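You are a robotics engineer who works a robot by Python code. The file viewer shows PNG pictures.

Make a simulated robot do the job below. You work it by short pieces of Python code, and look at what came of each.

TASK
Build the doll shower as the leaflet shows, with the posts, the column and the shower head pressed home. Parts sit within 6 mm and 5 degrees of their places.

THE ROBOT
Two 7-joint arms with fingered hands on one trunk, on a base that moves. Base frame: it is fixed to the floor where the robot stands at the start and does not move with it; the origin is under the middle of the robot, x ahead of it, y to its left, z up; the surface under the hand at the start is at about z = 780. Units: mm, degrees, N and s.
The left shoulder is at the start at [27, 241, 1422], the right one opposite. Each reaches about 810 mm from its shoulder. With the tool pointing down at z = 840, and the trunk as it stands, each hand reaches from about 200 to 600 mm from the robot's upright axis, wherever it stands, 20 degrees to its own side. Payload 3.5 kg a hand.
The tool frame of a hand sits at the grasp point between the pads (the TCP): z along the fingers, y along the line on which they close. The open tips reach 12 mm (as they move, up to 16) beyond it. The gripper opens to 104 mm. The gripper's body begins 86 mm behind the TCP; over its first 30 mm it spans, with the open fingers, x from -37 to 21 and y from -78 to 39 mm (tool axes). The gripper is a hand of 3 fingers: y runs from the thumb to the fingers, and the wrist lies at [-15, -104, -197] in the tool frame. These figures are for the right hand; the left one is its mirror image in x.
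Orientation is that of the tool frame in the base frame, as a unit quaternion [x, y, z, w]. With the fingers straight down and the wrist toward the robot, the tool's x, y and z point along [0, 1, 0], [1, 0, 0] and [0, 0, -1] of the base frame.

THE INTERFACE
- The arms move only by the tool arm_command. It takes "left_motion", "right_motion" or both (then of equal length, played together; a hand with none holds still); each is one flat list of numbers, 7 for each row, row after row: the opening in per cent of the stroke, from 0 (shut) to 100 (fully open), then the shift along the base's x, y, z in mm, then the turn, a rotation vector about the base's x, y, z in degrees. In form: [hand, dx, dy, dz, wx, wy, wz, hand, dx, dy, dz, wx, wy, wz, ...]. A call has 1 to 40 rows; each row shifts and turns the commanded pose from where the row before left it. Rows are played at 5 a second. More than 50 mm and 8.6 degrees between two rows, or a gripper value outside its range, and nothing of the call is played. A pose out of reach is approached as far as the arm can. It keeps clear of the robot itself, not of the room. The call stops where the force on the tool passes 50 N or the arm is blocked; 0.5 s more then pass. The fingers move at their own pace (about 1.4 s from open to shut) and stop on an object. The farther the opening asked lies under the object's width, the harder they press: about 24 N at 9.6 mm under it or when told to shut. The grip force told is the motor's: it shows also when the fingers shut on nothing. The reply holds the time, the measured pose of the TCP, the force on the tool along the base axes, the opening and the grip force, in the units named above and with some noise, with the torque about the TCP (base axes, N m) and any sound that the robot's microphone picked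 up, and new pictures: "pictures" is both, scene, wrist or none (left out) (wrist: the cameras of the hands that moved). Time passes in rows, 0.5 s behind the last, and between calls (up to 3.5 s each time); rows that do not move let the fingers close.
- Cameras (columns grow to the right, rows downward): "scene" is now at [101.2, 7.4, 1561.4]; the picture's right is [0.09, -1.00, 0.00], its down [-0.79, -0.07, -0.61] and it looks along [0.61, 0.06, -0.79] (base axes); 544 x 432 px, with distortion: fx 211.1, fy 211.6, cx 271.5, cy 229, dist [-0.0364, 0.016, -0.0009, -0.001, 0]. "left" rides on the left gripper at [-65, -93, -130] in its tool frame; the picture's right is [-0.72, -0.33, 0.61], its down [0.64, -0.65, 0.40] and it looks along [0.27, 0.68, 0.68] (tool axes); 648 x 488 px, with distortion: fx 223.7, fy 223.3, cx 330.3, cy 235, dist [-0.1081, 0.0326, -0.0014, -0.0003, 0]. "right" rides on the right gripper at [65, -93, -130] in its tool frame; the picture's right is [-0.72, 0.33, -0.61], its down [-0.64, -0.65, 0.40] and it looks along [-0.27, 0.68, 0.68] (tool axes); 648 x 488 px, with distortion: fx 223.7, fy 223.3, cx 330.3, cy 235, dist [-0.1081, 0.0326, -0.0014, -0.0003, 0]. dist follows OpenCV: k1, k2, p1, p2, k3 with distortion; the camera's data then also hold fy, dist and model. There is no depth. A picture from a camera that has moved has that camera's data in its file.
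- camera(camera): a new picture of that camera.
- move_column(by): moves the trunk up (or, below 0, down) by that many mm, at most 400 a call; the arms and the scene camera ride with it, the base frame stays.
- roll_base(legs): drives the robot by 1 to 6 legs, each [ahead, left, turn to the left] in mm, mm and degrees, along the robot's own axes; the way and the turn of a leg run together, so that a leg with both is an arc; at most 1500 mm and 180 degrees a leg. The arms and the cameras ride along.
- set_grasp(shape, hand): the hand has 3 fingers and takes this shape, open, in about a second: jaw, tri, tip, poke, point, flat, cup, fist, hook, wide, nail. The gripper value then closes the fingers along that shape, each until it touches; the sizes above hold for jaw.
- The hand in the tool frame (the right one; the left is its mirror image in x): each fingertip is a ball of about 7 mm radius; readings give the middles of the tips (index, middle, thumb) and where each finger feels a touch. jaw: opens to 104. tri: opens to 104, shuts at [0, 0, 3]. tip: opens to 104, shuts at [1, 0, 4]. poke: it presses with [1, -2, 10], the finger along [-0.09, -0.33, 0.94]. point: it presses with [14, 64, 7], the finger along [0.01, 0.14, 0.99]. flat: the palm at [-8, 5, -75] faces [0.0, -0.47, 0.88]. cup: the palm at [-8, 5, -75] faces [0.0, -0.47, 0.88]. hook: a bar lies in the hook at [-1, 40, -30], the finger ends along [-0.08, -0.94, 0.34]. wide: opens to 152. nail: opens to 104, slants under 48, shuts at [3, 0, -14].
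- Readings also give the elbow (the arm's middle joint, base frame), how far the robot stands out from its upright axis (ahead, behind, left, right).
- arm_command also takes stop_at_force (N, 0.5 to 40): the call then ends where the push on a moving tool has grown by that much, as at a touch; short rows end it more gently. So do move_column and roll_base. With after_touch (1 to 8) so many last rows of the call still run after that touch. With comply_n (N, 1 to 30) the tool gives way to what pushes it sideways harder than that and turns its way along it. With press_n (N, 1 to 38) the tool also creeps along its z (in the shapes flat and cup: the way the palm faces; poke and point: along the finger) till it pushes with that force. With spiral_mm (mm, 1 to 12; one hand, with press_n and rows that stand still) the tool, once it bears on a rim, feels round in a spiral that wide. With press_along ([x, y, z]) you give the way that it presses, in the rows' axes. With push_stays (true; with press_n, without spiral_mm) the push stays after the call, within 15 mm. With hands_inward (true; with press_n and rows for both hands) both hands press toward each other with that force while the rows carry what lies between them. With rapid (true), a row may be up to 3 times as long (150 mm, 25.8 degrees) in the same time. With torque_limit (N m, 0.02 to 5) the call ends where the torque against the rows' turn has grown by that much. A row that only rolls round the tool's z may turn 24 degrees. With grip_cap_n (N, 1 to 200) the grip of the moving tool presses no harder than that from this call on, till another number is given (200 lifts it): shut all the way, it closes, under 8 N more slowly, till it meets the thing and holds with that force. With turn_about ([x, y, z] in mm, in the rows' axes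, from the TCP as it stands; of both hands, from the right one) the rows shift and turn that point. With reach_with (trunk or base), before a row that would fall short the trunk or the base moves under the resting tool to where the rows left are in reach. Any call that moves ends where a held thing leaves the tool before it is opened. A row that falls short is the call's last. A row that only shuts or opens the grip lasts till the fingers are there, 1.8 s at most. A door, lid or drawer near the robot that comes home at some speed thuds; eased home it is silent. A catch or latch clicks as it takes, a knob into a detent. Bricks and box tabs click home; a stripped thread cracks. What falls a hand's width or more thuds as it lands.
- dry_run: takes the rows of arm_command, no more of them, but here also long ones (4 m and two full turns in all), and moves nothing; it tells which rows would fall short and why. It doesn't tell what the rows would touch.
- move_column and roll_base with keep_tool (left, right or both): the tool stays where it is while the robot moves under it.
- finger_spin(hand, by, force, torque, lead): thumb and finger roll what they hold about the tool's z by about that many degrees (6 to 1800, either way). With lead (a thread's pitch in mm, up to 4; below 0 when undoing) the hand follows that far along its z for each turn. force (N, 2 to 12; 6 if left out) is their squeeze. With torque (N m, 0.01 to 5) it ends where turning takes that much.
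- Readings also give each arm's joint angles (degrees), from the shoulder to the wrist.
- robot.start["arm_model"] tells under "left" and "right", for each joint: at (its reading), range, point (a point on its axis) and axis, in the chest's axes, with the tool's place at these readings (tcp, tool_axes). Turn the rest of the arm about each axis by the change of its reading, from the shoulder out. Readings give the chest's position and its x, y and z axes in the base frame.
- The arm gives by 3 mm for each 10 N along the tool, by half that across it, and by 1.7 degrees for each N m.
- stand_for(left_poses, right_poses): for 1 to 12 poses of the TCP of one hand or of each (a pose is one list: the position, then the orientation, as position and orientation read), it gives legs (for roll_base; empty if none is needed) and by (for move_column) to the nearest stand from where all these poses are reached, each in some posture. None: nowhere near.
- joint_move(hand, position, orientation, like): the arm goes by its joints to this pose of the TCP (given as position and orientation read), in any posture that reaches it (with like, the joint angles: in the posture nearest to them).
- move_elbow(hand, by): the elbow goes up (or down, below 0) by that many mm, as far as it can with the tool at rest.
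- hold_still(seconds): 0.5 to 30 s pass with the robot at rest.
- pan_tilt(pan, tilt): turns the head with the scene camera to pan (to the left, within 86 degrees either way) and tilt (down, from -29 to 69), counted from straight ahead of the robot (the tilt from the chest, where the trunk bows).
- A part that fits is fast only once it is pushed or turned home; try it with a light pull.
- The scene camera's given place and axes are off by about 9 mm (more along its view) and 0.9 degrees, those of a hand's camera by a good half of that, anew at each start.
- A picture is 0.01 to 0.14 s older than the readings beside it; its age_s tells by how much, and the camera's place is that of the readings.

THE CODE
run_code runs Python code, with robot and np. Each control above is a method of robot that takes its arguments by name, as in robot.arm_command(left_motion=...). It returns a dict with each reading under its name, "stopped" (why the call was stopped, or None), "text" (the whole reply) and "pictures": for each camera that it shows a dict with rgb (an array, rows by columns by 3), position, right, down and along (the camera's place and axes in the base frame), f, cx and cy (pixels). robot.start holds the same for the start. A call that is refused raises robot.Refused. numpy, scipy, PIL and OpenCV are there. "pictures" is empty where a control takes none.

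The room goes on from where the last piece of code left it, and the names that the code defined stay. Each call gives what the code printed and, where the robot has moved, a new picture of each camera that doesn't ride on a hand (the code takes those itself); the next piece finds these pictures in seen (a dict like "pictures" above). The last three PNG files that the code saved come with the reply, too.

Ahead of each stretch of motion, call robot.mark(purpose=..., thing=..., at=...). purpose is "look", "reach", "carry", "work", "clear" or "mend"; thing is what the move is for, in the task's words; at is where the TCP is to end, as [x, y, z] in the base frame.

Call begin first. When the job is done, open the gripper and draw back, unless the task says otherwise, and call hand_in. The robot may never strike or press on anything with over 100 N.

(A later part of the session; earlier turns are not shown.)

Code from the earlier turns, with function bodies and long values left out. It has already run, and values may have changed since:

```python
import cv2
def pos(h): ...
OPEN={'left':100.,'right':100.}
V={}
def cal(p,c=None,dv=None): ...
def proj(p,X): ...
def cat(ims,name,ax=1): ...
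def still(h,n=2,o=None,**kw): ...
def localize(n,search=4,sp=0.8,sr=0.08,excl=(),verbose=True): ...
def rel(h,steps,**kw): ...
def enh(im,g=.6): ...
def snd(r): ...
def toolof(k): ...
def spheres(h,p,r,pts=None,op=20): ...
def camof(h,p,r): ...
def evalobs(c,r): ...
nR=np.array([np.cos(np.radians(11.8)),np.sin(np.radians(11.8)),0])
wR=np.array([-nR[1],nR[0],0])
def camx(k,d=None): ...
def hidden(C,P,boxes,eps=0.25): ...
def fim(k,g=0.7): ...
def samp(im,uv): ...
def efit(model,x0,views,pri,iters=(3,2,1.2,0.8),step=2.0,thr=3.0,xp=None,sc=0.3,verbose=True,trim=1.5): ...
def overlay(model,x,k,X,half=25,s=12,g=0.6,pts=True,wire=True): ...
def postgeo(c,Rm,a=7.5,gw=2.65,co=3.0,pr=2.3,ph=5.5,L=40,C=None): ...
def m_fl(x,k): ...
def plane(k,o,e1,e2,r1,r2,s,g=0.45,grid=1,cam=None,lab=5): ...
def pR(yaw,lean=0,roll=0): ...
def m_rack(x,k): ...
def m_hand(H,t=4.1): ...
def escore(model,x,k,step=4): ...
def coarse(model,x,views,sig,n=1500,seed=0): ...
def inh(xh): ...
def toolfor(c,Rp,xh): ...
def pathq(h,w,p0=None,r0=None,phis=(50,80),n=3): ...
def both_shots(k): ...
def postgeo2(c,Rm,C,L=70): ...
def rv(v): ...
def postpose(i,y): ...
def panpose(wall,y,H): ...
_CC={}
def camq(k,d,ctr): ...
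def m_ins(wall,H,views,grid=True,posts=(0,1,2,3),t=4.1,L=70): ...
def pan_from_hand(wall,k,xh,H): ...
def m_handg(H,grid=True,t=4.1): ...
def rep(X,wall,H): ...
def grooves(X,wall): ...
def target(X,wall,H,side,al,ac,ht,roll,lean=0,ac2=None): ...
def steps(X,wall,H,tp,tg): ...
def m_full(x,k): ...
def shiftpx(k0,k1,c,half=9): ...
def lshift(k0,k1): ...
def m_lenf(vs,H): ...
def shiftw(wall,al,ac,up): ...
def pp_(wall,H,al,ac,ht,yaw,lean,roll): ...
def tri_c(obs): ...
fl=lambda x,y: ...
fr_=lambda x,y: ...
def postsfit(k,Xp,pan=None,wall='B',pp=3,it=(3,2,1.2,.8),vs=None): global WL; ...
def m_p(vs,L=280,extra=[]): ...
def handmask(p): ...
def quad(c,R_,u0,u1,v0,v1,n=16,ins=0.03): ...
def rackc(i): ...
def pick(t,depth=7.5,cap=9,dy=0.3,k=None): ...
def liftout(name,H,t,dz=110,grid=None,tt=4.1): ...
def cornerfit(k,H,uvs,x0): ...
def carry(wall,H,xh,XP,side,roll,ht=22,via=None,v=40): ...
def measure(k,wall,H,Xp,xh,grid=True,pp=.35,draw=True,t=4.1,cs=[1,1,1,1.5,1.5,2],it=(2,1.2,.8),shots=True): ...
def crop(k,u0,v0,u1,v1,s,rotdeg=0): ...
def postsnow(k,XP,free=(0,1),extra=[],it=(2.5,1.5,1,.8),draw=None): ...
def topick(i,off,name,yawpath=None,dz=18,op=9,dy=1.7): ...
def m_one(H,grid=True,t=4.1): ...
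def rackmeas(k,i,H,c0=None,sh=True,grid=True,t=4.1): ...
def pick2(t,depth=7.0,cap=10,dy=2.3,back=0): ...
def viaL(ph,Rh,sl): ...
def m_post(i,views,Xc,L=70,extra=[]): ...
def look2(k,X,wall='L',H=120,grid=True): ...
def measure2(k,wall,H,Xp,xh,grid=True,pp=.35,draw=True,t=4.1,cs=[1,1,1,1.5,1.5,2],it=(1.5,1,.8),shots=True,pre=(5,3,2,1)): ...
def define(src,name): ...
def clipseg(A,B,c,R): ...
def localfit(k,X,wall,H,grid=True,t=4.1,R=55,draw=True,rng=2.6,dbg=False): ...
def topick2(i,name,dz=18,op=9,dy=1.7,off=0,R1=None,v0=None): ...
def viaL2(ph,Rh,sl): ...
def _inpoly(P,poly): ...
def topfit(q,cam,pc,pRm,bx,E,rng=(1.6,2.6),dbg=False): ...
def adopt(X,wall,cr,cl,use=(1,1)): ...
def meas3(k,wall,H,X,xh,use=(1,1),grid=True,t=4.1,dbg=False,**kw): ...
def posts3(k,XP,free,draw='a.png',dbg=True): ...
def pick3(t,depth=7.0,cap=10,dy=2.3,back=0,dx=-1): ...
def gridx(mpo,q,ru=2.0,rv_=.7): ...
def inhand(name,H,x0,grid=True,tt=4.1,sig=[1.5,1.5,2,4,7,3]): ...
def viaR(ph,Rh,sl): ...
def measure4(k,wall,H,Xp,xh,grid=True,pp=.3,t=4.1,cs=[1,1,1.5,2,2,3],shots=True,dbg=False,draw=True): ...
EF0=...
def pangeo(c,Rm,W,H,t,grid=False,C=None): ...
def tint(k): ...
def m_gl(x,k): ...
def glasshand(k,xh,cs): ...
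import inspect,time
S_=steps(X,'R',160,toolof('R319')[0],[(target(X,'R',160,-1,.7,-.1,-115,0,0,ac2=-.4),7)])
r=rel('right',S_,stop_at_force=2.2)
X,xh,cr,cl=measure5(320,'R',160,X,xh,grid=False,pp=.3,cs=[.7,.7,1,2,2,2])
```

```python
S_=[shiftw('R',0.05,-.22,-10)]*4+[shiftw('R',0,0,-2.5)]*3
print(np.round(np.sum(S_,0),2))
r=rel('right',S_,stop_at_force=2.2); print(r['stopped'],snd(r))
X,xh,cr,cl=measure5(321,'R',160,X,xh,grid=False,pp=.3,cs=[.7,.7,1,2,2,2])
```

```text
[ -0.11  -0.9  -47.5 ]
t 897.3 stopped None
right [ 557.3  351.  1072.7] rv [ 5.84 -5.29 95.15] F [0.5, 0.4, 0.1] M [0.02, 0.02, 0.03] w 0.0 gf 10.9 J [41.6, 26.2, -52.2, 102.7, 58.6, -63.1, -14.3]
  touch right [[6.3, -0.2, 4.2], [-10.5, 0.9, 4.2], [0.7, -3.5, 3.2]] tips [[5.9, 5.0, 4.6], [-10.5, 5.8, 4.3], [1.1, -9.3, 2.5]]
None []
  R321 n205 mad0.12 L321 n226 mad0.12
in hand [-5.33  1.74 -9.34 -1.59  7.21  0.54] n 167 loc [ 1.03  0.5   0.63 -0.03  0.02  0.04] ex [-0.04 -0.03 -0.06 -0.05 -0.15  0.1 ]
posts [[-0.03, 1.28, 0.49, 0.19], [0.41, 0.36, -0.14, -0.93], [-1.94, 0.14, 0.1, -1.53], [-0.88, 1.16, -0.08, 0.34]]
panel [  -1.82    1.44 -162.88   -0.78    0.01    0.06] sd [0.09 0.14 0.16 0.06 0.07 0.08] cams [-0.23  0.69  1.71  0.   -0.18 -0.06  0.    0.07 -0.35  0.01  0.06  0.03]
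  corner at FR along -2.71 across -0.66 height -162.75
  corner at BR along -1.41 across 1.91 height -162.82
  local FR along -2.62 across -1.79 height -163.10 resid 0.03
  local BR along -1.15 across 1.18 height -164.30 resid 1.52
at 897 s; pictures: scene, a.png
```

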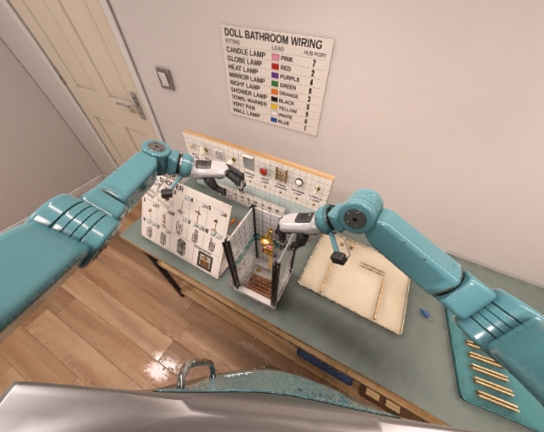

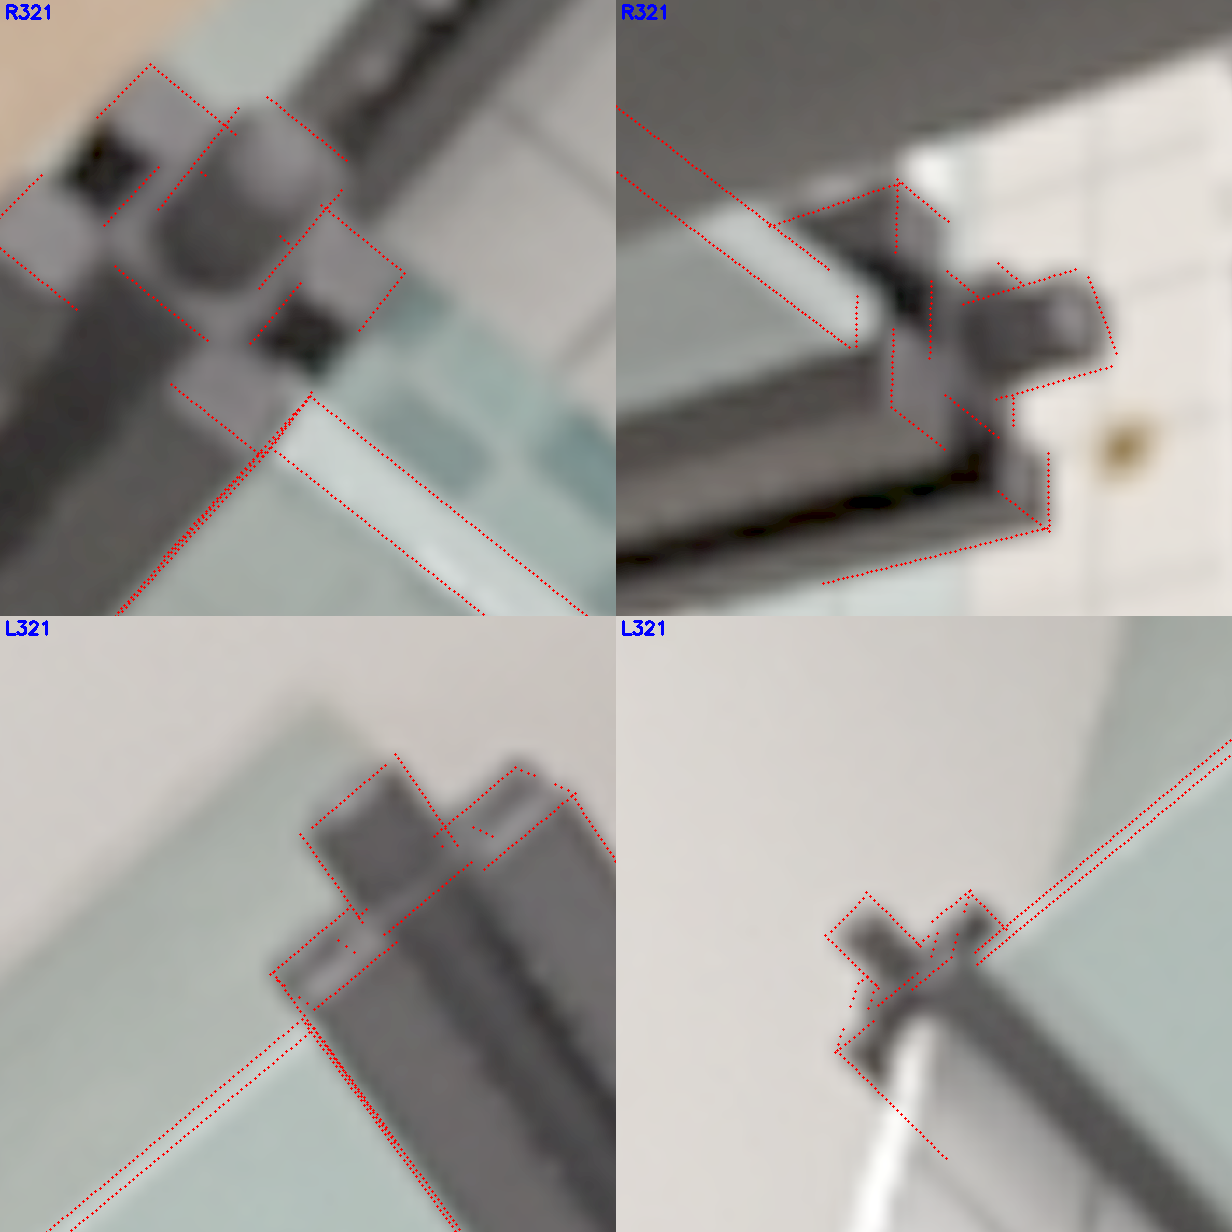

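```python
p=pos('right'); robot.mark(purpose='clear',thing='glass panel',at=[float(p[0]),float(p[1]),float(p[2]+45)])
r=still('right',3,o=11); print(snd(r))
r=rel('right',[(0,0,5),(0,0,12),(0,0,16),(0,0,12)]); print(r['stopped'],snd(r))
efit.__defaults__=EF0
both_shots(322)
for q in ['R322','L322']: localize(q,verbose=False); _CC.pop(q,None)
XP=posts3(322,X,[0,1,2,3])
from PIL import Image
Image.fromarray(np.hstack([V['R322']['rgb'],V['L322']['rgb']])).resize((1944,732),Image.LANCZOS).save('b.png')
```

```text
t 898.9 stopped None
right [ 557.3  350.9 1073. ] rv [ 5.84 -5.29 95.15] F [-0.2, 0.1, -0.5] M [-0.02, 0.05, 0.02] w 11.1 gf 0.0 J [41.6, 26.2, -52.2, 102.8, 58.5, -63.1, -14.3]
[]
t 900.1 stopped None
right [ 556.7  350.2 1115.4] rv [ 5.84 -5.29 95.15] F [0.6, 0.1, 0.4] M [0.02, 0.0, 0.01] w 11.1 gf 0.1 J [45.7, 26.3, -50.4, 106.4, 60.6, -68.5, -10.2]
None []
  R322 n244 mad0.09 L322 n394 mad0.10
posts [[0.07, 1.19, 0.53, 0.14], [0.11, -0.51, -0.07, -1.47], [-1.18, -0.04, 0.08, -1.6], [-0.73, -3.53, -0.16, 0.74]] gaps back 145.7 left 145.3 right 144.8 front 147.5
refined [[0.46, -0.01, -0.45, 0.14], [0.1, -0.7, 0.31, -1.47], [-0.98, -0.11, 0.14, -1.6], [-0.59, -1.34, -0.32, 0.74]] gaps back 144.7 left 145.4 right 144.7 front 145.2
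at 900 s; pictures: scene, a.png, b.png
```

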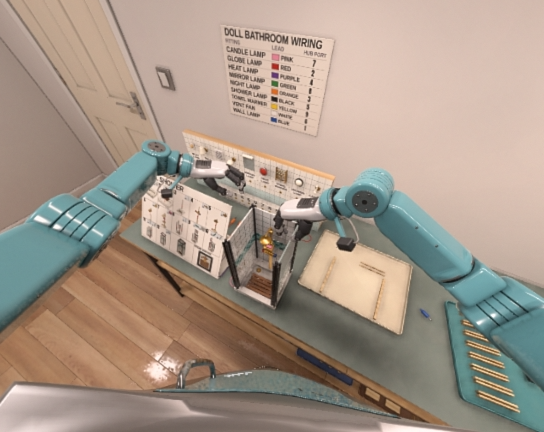

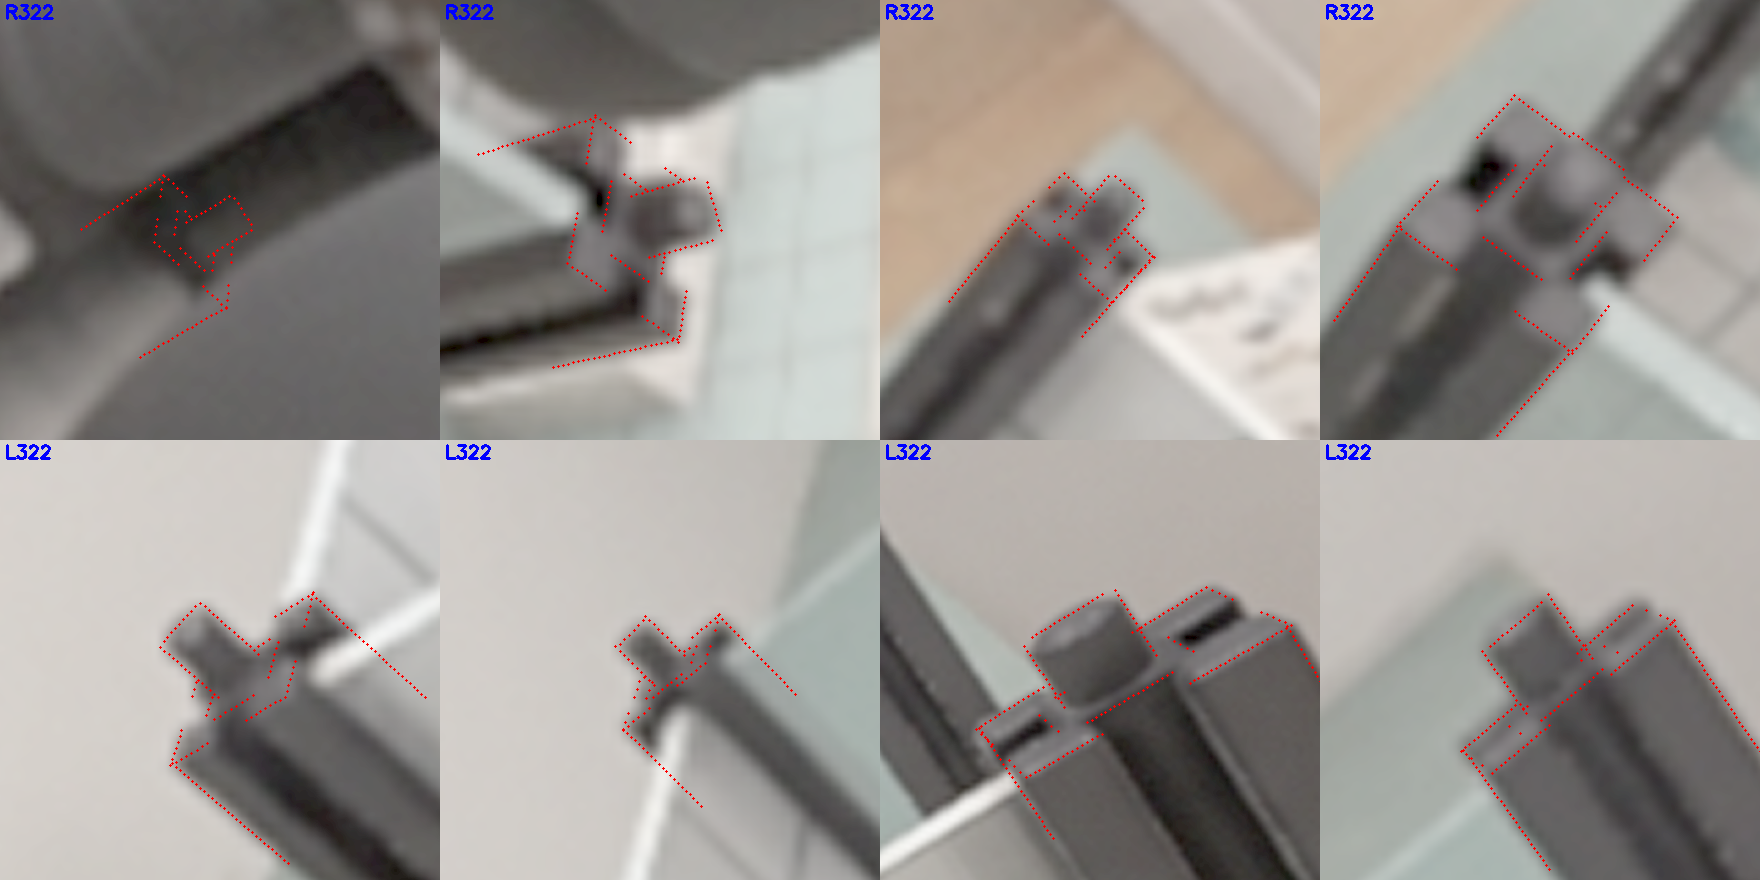

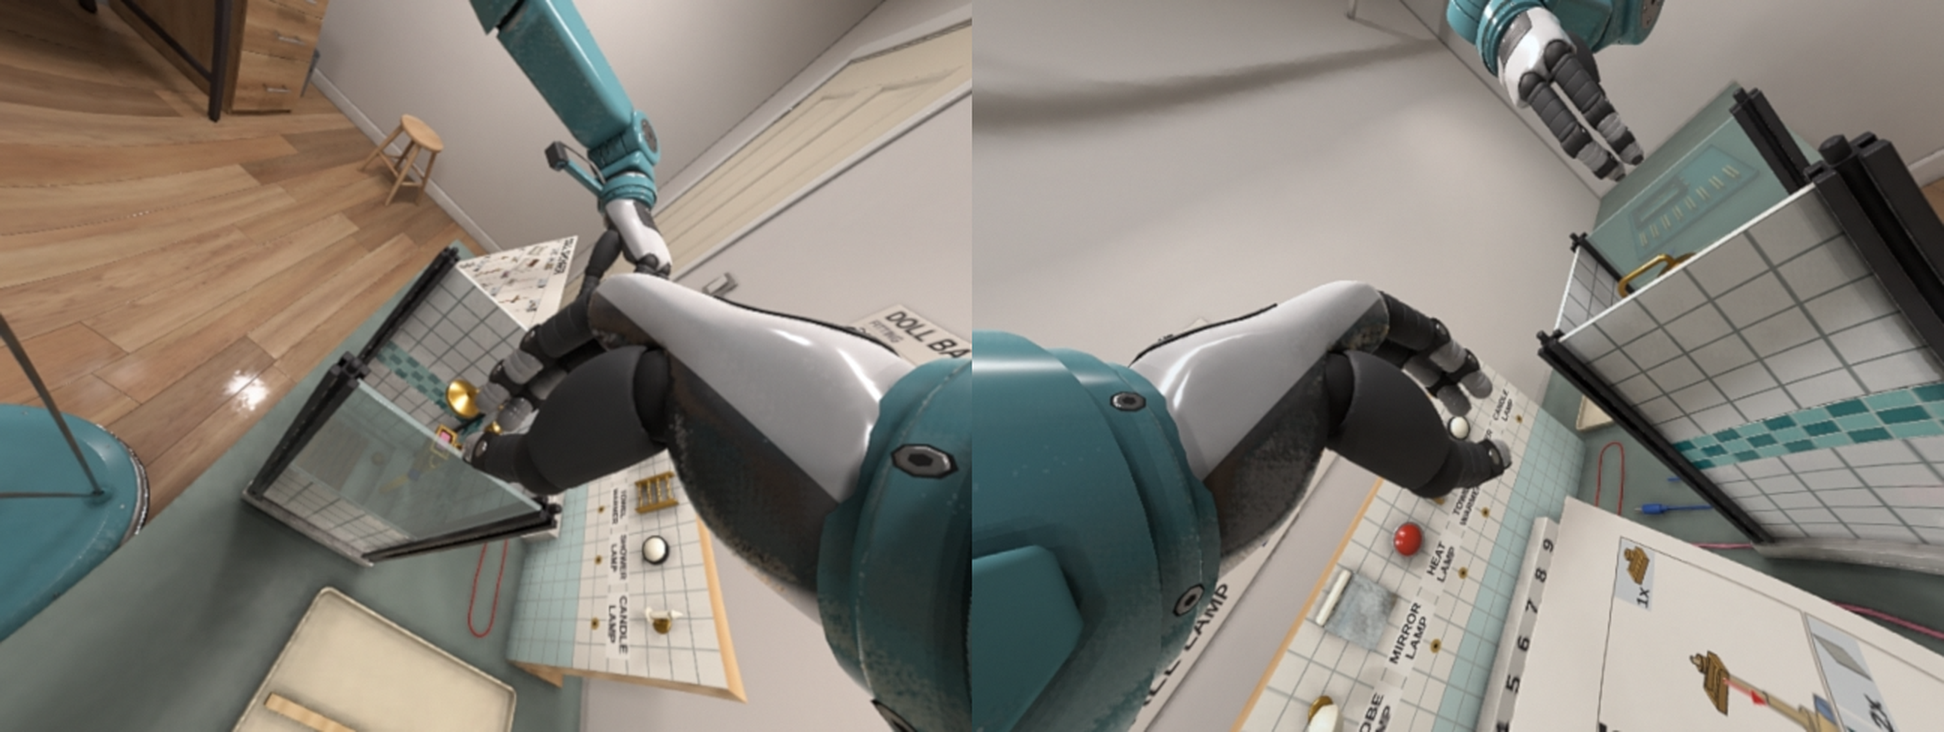

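```python
XP[:4]=X[:4]
XP=posts3(322,XP,[1,2,3],draw=None)
XP=posts3(322,XP,[1,2,3],draw=None)
FP=np.array([795,-470,800.])
L_=[]
for k,p in V.items():
    try:
        c=cal(k); d=FP-np.array(c['position']); 
        if d@np.array(c['along'])<=0: continue
        uv=proj(c,np.array([FP]))[0]
        h,w=p['rgb'].shape[:2]
        if 20<uv[0]<w-20 and 20<uv[1]<h-20: L_.append((round(float(np.linalg.norm(d))),k,np.round(uv).tolist(),np.round(c['position']).tolist()))
    except Exception as e: pass
for l in sorted(L_)[:25]: print(l)
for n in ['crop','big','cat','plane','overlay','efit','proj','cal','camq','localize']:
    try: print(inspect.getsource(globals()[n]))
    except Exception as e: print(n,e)
```

```text
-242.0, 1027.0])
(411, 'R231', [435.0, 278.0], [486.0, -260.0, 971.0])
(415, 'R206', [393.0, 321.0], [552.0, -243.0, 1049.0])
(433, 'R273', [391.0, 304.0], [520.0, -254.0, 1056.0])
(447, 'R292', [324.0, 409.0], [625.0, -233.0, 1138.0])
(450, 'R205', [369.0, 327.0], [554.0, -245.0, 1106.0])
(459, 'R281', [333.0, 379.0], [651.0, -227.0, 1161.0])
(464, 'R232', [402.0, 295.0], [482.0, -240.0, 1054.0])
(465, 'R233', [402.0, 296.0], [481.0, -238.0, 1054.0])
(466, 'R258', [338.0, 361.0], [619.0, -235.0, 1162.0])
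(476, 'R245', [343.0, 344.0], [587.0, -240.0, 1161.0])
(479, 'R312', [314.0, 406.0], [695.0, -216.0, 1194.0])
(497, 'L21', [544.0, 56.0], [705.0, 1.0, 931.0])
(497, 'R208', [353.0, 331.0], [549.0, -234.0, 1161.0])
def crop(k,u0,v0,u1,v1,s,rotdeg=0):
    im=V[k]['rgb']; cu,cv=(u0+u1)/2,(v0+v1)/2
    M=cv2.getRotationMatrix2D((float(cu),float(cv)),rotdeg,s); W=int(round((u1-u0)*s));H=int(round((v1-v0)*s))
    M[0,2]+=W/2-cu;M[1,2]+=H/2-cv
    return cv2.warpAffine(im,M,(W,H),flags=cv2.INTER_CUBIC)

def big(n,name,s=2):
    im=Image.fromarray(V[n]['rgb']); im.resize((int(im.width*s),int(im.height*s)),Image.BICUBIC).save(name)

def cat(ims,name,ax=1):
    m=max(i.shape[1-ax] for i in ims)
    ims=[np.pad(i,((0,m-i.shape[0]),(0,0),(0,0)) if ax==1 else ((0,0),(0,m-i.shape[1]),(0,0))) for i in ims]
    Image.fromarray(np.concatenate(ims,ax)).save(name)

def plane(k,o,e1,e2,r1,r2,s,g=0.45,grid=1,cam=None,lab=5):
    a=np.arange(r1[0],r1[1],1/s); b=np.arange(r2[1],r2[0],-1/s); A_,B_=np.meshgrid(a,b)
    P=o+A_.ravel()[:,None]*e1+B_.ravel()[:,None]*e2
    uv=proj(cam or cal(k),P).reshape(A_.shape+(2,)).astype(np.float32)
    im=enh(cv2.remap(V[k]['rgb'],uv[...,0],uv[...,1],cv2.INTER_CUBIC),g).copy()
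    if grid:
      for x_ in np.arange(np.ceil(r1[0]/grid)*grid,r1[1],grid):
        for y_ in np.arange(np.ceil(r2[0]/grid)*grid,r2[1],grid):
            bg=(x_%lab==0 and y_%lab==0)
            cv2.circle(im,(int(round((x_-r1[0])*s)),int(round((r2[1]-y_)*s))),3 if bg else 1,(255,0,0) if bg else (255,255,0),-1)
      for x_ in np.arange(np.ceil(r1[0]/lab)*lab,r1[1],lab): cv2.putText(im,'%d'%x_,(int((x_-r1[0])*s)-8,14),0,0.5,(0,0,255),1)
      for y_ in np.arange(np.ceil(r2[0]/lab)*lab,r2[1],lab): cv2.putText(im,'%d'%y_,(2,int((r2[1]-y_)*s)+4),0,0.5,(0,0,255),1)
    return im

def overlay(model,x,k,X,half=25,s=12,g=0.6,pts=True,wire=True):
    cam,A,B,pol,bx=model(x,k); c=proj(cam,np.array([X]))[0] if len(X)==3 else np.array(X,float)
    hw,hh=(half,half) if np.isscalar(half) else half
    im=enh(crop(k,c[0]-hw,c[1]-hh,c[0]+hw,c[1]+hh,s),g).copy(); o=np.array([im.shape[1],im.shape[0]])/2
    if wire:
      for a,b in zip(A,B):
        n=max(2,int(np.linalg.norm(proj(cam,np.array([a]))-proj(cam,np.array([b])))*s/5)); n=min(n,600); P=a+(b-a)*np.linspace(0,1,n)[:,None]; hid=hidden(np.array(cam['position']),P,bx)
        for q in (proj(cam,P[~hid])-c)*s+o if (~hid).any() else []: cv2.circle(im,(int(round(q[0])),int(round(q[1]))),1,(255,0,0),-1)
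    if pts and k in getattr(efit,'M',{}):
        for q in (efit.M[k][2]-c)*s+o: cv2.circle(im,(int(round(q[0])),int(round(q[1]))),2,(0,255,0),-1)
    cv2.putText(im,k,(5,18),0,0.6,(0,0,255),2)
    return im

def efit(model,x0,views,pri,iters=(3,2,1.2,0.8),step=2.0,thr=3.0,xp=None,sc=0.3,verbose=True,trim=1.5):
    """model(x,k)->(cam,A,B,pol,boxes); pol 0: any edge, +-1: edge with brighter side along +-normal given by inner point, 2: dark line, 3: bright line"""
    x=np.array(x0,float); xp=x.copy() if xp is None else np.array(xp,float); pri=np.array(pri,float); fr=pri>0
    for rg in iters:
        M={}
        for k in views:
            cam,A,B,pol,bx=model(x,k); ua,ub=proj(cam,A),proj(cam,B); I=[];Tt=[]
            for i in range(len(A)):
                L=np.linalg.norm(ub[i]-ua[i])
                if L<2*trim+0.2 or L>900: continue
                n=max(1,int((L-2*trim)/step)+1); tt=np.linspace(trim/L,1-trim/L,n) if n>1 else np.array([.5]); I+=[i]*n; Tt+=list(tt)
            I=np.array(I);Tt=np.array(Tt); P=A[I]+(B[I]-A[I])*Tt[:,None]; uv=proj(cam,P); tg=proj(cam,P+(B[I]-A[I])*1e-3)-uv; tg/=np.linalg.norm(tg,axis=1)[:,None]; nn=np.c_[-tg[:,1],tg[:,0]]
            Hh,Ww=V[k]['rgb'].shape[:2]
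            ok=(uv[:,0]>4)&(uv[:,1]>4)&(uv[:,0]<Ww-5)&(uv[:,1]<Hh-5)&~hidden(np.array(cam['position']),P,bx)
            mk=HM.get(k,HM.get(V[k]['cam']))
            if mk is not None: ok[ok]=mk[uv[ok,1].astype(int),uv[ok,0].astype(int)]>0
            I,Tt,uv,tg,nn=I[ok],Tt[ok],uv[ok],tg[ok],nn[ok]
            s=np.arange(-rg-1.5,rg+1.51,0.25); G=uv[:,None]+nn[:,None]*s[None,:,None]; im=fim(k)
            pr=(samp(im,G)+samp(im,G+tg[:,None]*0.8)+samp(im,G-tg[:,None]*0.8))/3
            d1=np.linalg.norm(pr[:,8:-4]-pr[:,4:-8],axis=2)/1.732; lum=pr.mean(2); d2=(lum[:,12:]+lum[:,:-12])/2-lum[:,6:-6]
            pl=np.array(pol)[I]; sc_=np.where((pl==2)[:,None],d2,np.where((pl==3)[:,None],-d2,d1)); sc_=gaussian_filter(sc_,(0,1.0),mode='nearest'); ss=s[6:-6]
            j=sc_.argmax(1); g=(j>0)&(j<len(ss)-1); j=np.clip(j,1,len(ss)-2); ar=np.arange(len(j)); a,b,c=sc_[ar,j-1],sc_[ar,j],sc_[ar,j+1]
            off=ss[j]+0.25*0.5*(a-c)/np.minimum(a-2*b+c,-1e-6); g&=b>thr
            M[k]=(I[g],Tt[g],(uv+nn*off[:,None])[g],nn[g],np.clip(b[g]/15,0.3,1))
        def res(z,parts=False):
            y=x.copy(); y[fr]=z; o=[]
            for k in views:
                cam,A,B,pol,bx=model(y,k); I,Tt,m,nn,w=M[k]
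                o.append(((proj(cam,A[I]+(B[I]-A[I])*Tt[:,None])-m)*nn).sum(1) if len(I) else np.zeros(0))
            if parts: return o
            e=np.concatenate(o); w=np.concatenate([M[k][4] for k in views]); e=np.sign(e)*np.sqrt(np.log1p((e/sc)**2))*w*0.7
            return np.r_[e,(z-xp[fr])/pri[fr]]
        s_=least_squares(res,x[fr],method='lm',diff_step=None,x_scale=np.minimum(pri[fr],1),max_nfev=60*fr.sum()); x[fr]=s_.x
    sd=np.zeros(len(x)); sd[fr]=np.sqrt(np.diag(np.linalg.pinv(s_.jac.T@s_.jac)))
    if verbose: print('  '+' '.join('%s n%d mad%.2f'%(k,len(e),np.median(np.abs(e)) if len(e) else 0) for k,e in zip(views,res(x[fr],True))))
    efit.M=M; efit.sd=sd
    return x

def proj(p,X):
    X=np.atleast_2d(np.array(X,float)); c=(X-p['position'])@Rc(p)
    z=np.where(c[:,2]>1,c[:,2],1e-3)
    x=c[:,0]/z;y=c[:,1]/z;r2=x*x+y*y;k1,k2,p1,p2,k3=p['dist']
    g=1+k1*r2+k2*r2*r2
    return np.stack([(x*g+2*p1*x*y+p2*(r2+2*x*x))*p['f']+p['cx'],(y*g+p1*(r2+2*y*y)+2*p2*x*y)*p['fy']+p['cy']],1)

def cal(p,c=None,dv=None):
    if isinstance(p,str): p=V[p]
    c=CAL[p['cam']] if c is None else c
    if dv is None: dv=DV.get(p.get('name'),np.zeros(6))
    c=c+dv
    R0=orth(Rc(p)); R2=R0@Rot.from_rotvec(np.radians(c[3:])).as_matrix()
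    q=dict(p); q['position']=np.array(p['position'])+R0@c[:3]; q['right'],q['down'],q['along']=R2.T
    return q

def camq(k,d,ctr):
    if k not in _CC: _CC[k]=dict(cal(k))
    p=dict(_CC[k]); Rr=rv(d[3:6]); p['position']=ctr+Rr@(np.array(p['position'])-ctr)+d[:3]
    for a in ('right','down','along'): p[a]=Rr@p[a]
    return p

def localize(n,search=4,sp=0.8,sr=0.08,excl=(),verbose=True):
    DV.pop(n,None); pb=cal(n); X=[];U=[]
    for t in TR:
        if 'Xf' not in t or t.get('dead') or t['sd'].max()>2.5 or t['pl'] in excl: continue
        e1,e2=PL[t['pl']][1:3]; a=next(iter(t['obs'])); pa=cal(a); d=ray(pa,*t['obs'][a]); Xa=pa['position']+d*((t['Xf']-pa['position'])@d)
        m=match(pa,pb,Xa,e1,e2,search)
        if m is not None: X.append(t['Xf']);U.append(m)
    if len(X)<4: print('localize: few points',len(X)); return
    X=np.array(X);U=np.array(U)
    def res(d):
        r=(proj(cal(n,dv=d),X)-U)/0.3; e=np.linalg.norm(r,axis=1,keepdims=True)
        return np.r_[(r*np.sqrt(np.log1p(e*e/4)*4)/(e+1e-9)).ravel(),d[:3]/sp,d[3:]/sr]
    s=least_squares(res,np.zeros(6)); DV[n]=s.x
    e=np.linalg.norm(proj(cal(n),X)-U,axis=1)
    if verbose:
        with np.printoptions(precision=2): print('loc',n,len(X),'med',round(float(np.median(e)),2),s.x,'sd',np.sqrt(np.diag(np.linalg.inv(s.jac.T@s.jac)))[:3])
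at 900 s; pictures: none, as the robot has not moved
```

```python
print(np.round(XP[:16].reshape(4,4),2))
for l in sorted(L_)[:16]: print(l)
ims=[]
for l in sorted(L_)[:6]:
    u,v=l[2]; hw=min(120,224*150/l[0]); im=enh(crop(l[1],u-hw,v-hw,u+hw,v+hw,300/hw),0.6).copy(); cv2.putText(im,l[1],(5,18),0,.6,(255,0,0),2); ims.append(cv2.resize(im,(600,600)))
cat([np.hstack(ims[:3]),np.hstack(ims[3:])],'a.png',0)
```

```text
[[-0.03  1.28  0.49  0.19]
 [ 0.16 -0.81  0.44 -2.24]
 [-0.95  0.09  0.14 -1.72]
 [-0.55 -1.42 -0.24  0.44]]
(271, 'R7', [371.0, 188.0], [556.0, -449.0, 926.0])
(275, 'R6', [370.0, 190.0], [554.0, -445.0, 931.0])
(280, 'R8', [362.0, 195.0], [555.0, -449.0, 942.0])
(331, 'R291', [381.0, 425.0], [663.0, -245.0, 1003.0])
(332, 'R5', [323.0, 213.0], [544.0, -454.0, 1018.0])
(347, 'R290', [362.0, 428.0], [665.0, -247.0, 1032.0])
(362, 'R280', [371.0, 377.0], [656.0, -249.0, 1051.0])
(373, 'R257', [376.0, 354.0], [622.0, -254.0, 1051.0])
(375, 'R272', [428.0, 286.0], [523.0, -275.0, 969.0])
(382, 'R311', [338.0, 429.0], [723.0, -233.0, 1090.0])
(386, 'R244', [379.0, 333.0], [590.0, -260.0, 1051.0])
(403, 'R207', [404.0, 319.0], [552.0, -242.0, 1027.0])
(411, 'R231', [435.0, 278.0], [486.0, -260.0, 971.0])
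(415, 'R206', [393.0, 321.0], [552.0, -243.0, 1049.0])
(433, 'R273', [391.0, 304.0], [520.0, -254.0, 1056.0])
(447, 'R292', [324.0, 409.0], [625.0, -233.0, 1138.0])
at 900 s; pictures: a.png
```

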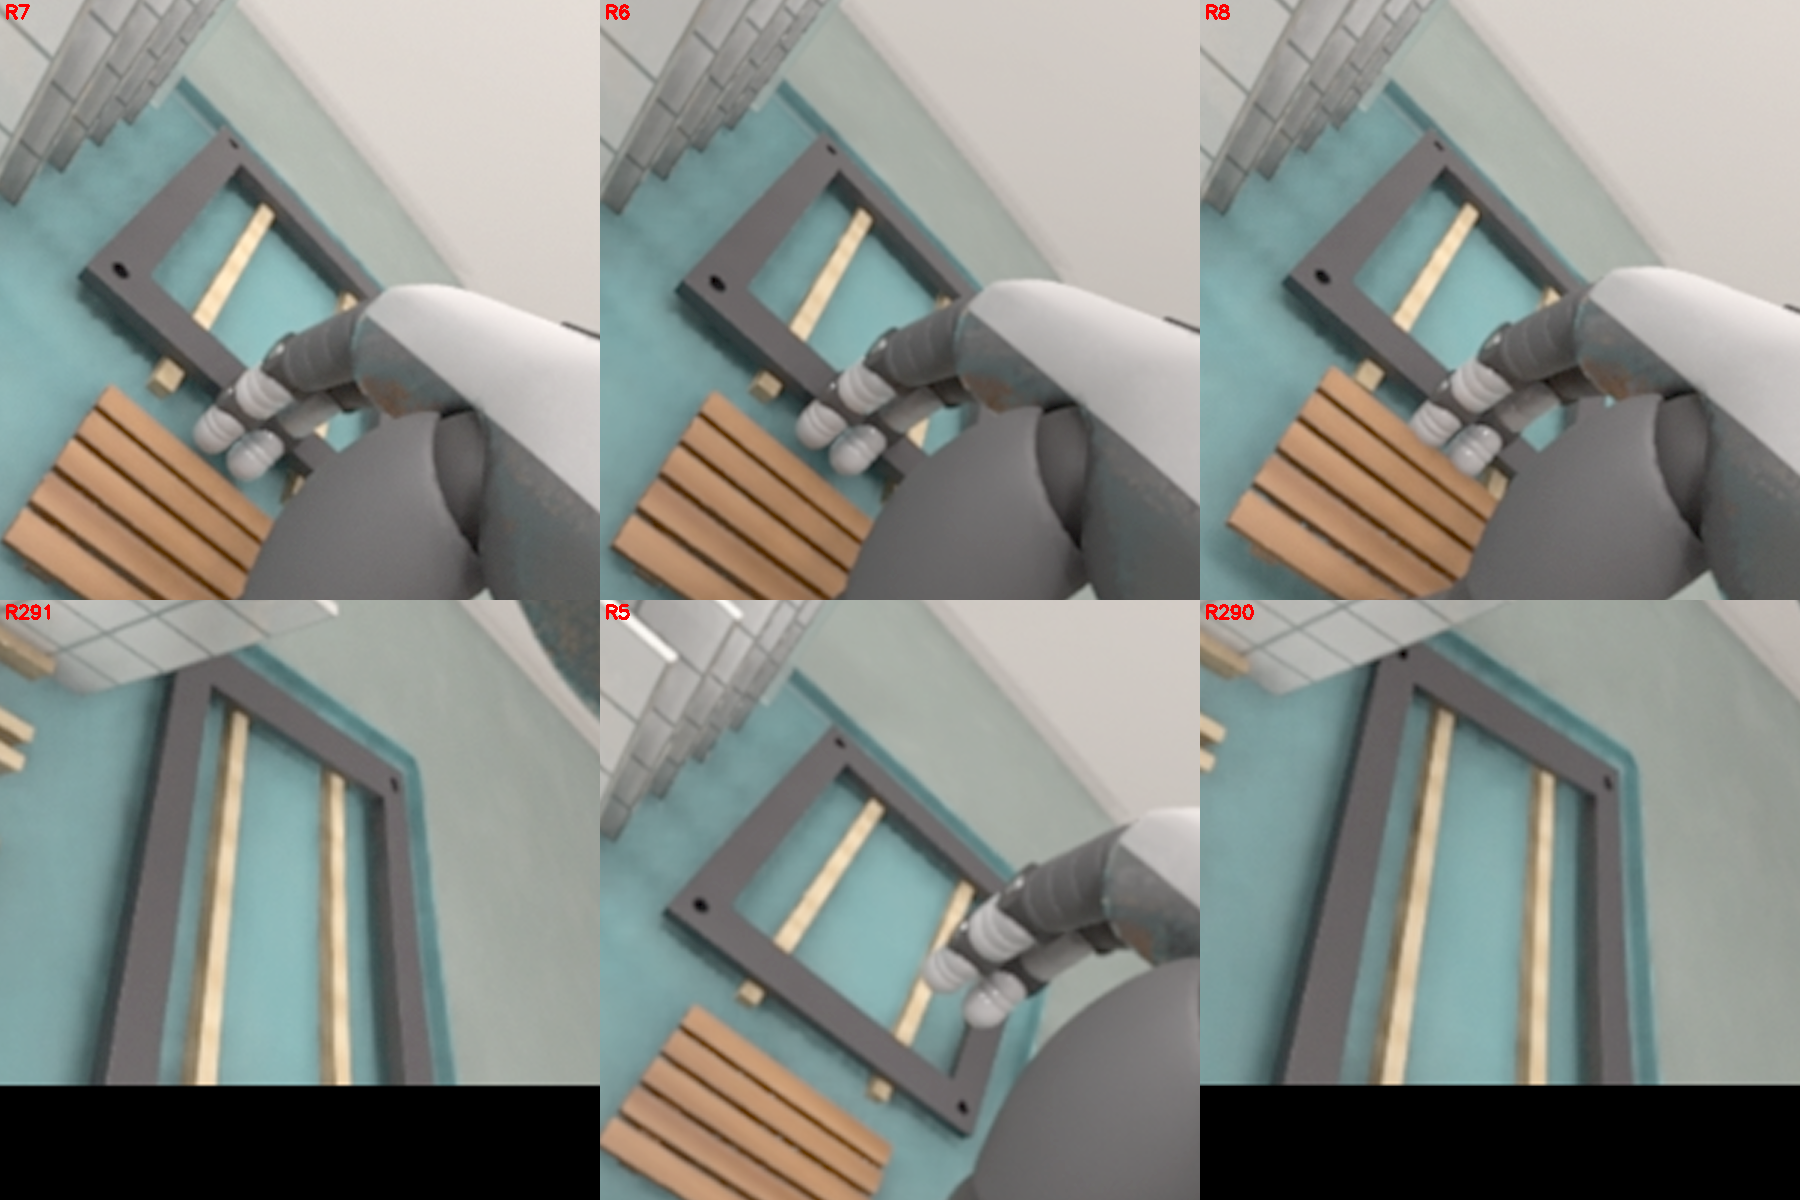

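```python
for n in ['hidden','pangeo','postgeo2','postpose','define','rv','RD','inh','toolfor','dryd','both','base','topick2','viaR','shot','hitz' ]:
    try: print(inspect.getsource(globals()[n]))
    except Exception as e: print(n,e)
print(np.round(nR,3),np.round(wR,3))
ex,ey=np.array([1,0,0.]),np.array([0,1,0.])
ims=[plane(k,np.array([795,-470,797.]),-ey,ex,(-130,130),(-130,130),2.4,g=.6,grid=10,lab=50) for k in ['R5','R7','R280','R257','R272','R244']]
cat([np.hstack(ims[:3]),np.hstack(ims[3:])],'a.png',0)
```

```text
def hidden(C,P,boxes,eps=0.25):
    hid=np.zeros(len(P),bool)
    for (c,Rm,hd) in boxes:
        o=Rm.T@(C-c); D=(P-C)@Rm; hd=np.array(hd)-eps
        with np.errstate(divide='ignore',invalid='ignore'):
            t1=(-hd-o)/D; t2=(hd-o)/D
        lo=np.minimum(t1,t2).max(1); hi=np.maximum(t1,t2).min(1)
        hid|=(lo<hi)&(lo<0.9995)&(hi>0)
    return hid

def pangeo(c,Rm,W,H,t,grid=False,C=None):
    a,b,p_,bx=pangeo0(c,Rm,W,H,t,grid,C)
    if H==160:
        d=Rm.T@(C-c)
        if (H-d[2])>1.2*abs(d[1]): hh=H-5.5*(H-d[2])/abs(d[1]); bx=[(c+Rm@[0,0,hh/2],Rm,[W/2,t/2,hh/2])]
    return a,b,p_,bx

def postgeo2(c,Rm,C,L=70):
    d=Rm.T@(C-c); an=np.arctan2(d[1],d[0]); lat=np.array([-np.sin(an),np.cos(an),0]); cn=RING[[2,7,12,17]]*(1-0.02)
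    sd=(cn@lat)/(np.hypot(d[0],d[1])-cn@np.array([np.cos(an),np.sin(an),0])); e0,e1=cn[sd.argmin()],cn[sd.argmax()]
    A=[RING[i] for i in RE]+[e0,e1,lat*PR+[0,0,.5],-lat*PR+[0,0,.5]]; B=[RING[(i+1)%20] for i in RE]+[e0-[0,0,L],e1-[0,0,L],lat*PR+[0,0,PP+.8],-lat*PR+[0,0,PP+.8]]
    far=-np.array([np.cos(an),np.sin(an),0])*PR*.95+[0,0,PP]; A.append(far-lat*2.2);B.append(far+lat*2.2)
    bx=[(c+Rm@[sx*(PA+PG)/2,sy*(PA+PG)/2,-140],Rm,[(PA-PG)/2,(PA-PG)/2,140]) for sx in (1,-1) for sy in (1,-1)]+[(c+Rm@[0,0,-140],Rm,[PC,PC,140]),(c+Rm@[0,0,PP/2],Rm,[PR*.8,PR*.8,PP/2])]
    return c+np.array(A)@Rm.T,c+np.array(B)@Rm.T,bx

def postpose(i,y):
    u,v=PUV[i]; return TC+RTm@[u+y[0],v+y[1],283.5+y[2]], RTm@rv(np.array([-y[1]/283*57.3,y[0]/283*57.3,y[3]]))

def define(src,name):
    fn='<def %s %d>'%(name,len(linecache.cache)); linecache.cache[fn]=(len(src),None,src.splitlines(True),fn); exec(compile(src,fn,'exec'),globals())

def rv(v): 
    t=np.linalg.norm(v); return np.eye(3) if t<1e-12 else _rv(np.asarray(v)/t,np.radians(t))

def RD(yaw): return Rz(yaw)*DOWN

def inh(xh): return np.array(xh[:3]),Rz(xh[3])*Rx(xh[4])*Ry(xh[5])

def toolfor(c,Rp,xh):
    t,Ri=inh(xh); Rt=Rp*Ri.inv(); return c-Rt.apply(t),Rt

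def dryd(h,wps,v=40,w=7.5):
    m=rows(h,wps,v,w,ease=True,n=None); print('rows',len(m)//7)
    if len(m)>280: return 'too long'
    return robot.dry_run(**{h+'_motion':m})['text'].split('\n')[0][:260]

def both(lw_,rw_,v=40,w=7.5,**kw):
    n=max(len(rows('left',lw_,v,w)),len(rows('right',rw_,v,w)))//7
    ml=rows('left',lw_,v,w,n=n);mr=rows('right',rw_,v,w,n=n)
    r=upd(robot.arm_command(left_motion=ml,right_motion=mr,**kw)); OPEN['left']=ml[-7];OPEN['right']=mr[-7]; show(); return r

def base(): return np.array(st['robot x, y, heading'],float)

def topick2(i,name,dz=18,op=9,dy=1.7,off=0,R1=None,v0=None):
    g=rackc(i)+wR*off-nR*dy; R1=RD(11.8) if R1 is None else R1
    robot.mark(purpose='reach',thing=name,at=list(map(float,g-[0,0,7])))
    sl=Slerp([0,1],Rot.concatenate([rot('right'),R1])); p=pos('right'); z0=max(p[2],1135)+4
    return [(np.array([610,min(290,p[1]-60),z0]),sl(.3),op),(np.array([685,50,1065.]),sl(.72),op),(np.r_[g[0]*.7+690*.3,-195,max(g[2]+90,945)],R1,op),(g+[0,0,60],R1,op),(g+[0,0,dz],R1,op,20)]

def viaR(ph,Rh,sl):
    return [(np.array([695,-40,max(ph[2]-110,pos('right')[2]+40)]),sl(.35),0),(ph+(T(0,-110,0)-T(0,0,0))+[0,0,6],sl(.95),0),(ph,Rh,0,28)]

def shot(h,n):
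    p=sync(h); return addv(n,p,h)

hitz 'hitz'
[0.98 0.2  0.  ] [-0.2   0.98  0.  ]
at 900 s; pictures: a.png
```

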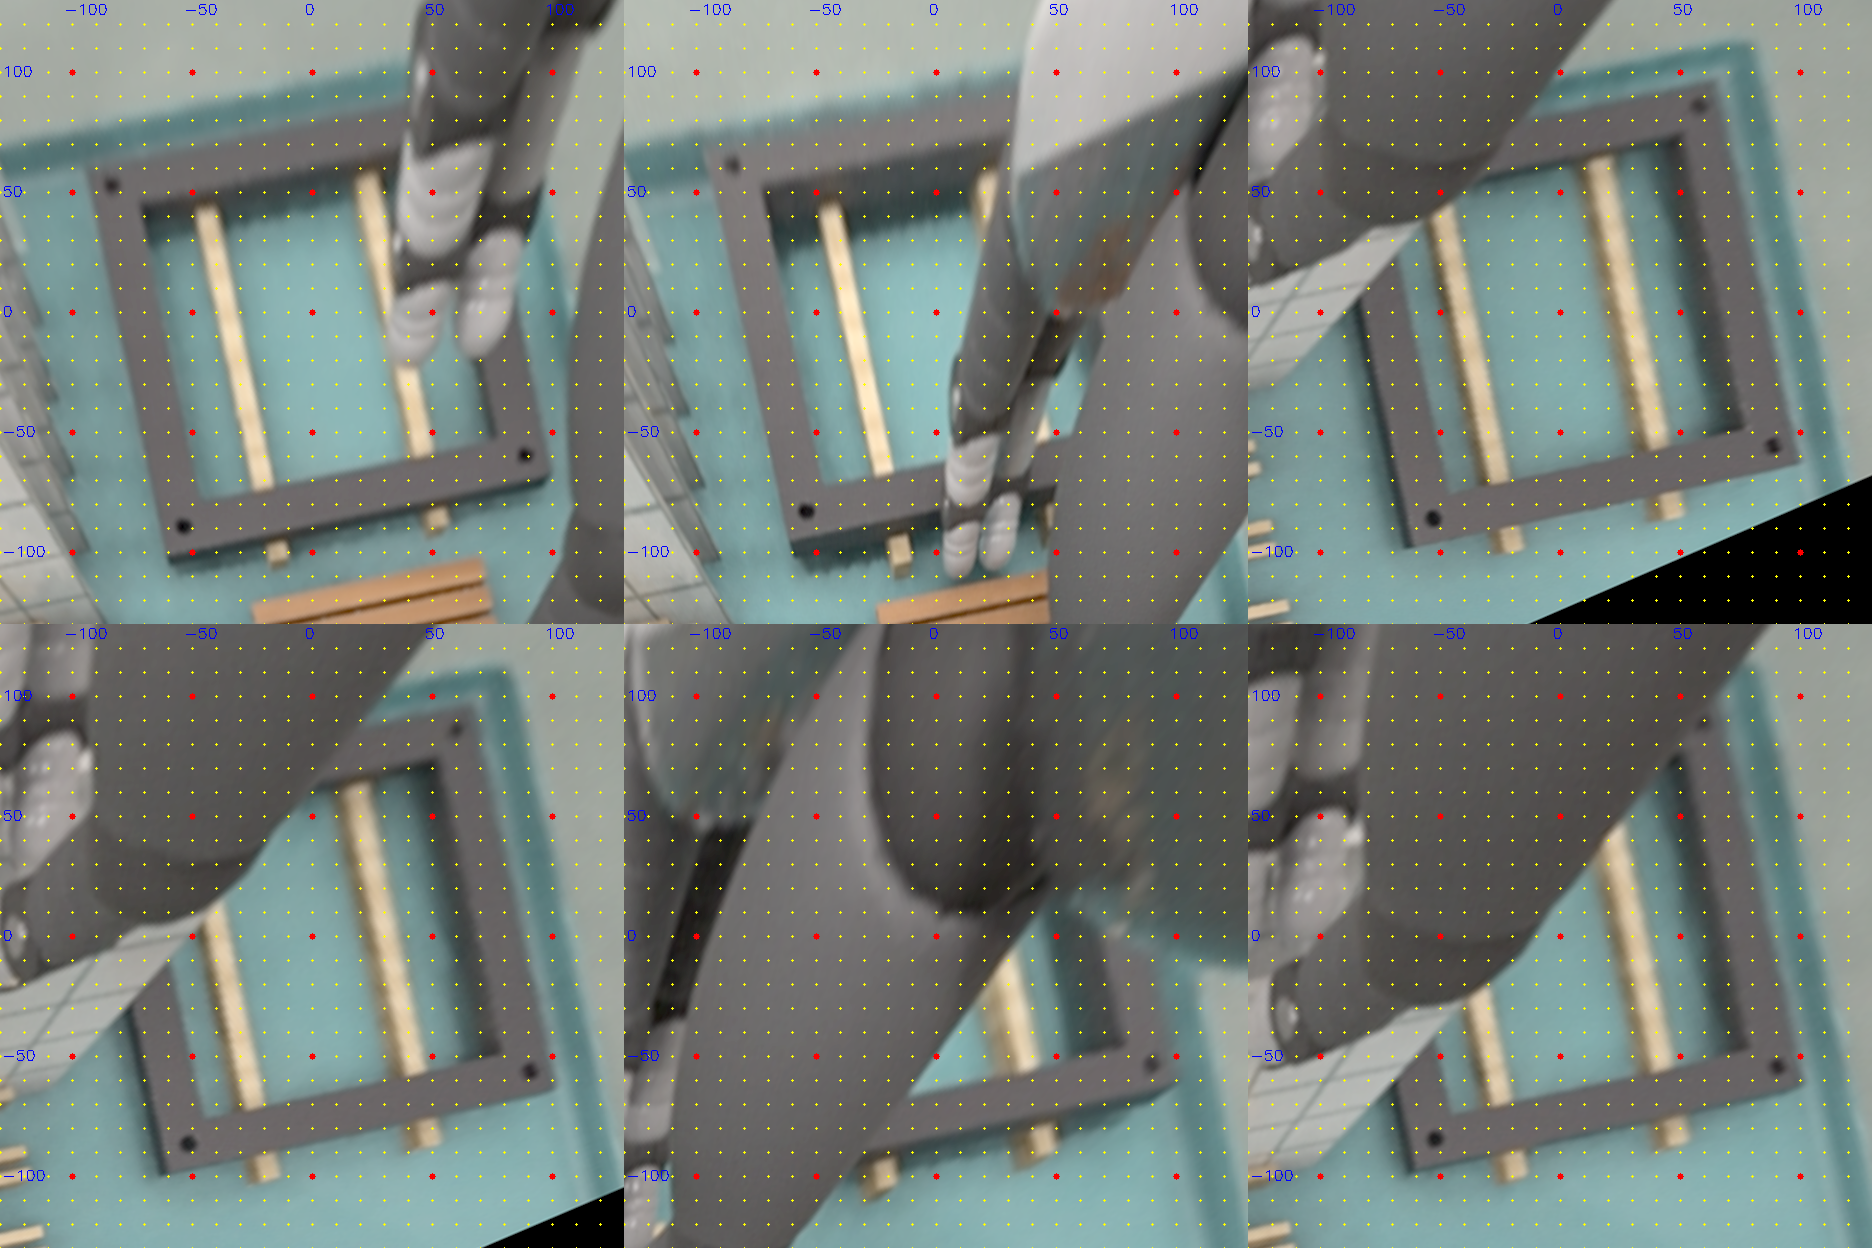

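```python
define('''
def framegeo(c,Rm,a,b,t,C=None,rh=0,hp=72):
    """c: middle of the top face, Rm z up. a outer half, b inner half"""
    A=[];B=[]; sq=[(1,1),(-1,1),(-1,-1),(1,-1)]
    for j in range(4):
        p,q=np.array(sq[j]),np.array(sq[(j+1)%4])
        for s in (a,b):
            for z in (0,-t):
                A.append(np.r_[p*s,z]);B.append(np.r_[q*s,z])
        A.append(np.r_[p*a,0]);B.append(np.r_[p*a,-t])
        if rh:
            an=np.linspace(0,2*np.pi,9)
            for k in range(8): A.append(np.r_[p*hp+rh*np.array([np.cos(an[k]),np.sin(an[k])]),0]);B.append(np.r_[p*hp+rh*np.array([np.cos(an[k+1]),np.sin(an[k+1])]),0])
    m=(a+b)/2;w=(a-b)/2
    bx=[(c+Rm@[s*m,0,-t/2],Rm,[w,a,t/2]) for s in (1,-1)]+[(c+Rm@[0,s*m,-t/2],Rm,[a,w,t/2]) for s in (1,-1)]
    return c+np.array(A)@Rm.T,c+np.array(B)@Rm.T,[0]*len(A),bx
''','framegeo')
vsF=['R5','R7','R8','R280','R257','R244','R290','R291']
FC=np.array([794.5,-472,797.])
def mF(x,k):
    j=vsF.index(k); cam=camq(k,x[7+6*j:13+6*j],FC)
    A,B,pol,bx=framegeo(x[:3],rv(np.array([0,0,x[3]])),x[4],x[5],x[6]); return cam,A,B,pol,bx
x0=np.r_[FC,12,81.5,62,8,np.zeros(6*len(vsF))]
pri=np.r_[3,3,3,2,2,2,3,np.tile([1.5,1.5,.6,.1,.1,.2],len(vsF))]
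xF=efit(mF,x0,vsF,pri,iters=(2,1.5,1,.8),step=3)
print(np.round(xF[:7],2),np.round(efit.sd[:7],2)); print(np.round(xF[7:].reshape(-1,6),2))
ims=[overlay(mF,xF,k,FC,75,4,.6) for k in vsF]
cat([np.hstack(ims[:3]),np.hstack(ims[3:6]),np.hstack(ims[6:])],'a.png',0)
```

```text
R5 n112 mad0.08 R7 n133 mad0.10 R8 n131 mad0.09 R280 n291 mad0.10 R257 n190 mad0.10 R244 n141 mad0.10 R290 n284 mad0.10 R291 n292 mad0.11
[ 794.28 -471.67  798.55   12.06   81.91   62.92    6.94] [0.82 0.7  0.73 0.08 0.28 0.22 0.09]
[[ 0.09 -0.05  0.07  0.01 -0.    0.2 ]
 [-0.4   0.4  -0.37 -0.02  0.02  0.06]
 [-0.43 -0.16  0.08  0.01 -0.02  0.06]
 [ 0.22 -0.73  0.29 -0.03 -0.03 -0.12]
 [ 1.16  0.31 -0.41  0.06  0.01 -0.06]
 [-0.23  0.13 -0.37  0.05 -0.01 -0.02]
 [-0.13 -0.36  0.19 -0.05 -0.07 -0.11]
 [-0.22  0.37  0.46 -0.09 -0.08 -0.01]]
at 900 s; pictures: a.png
```

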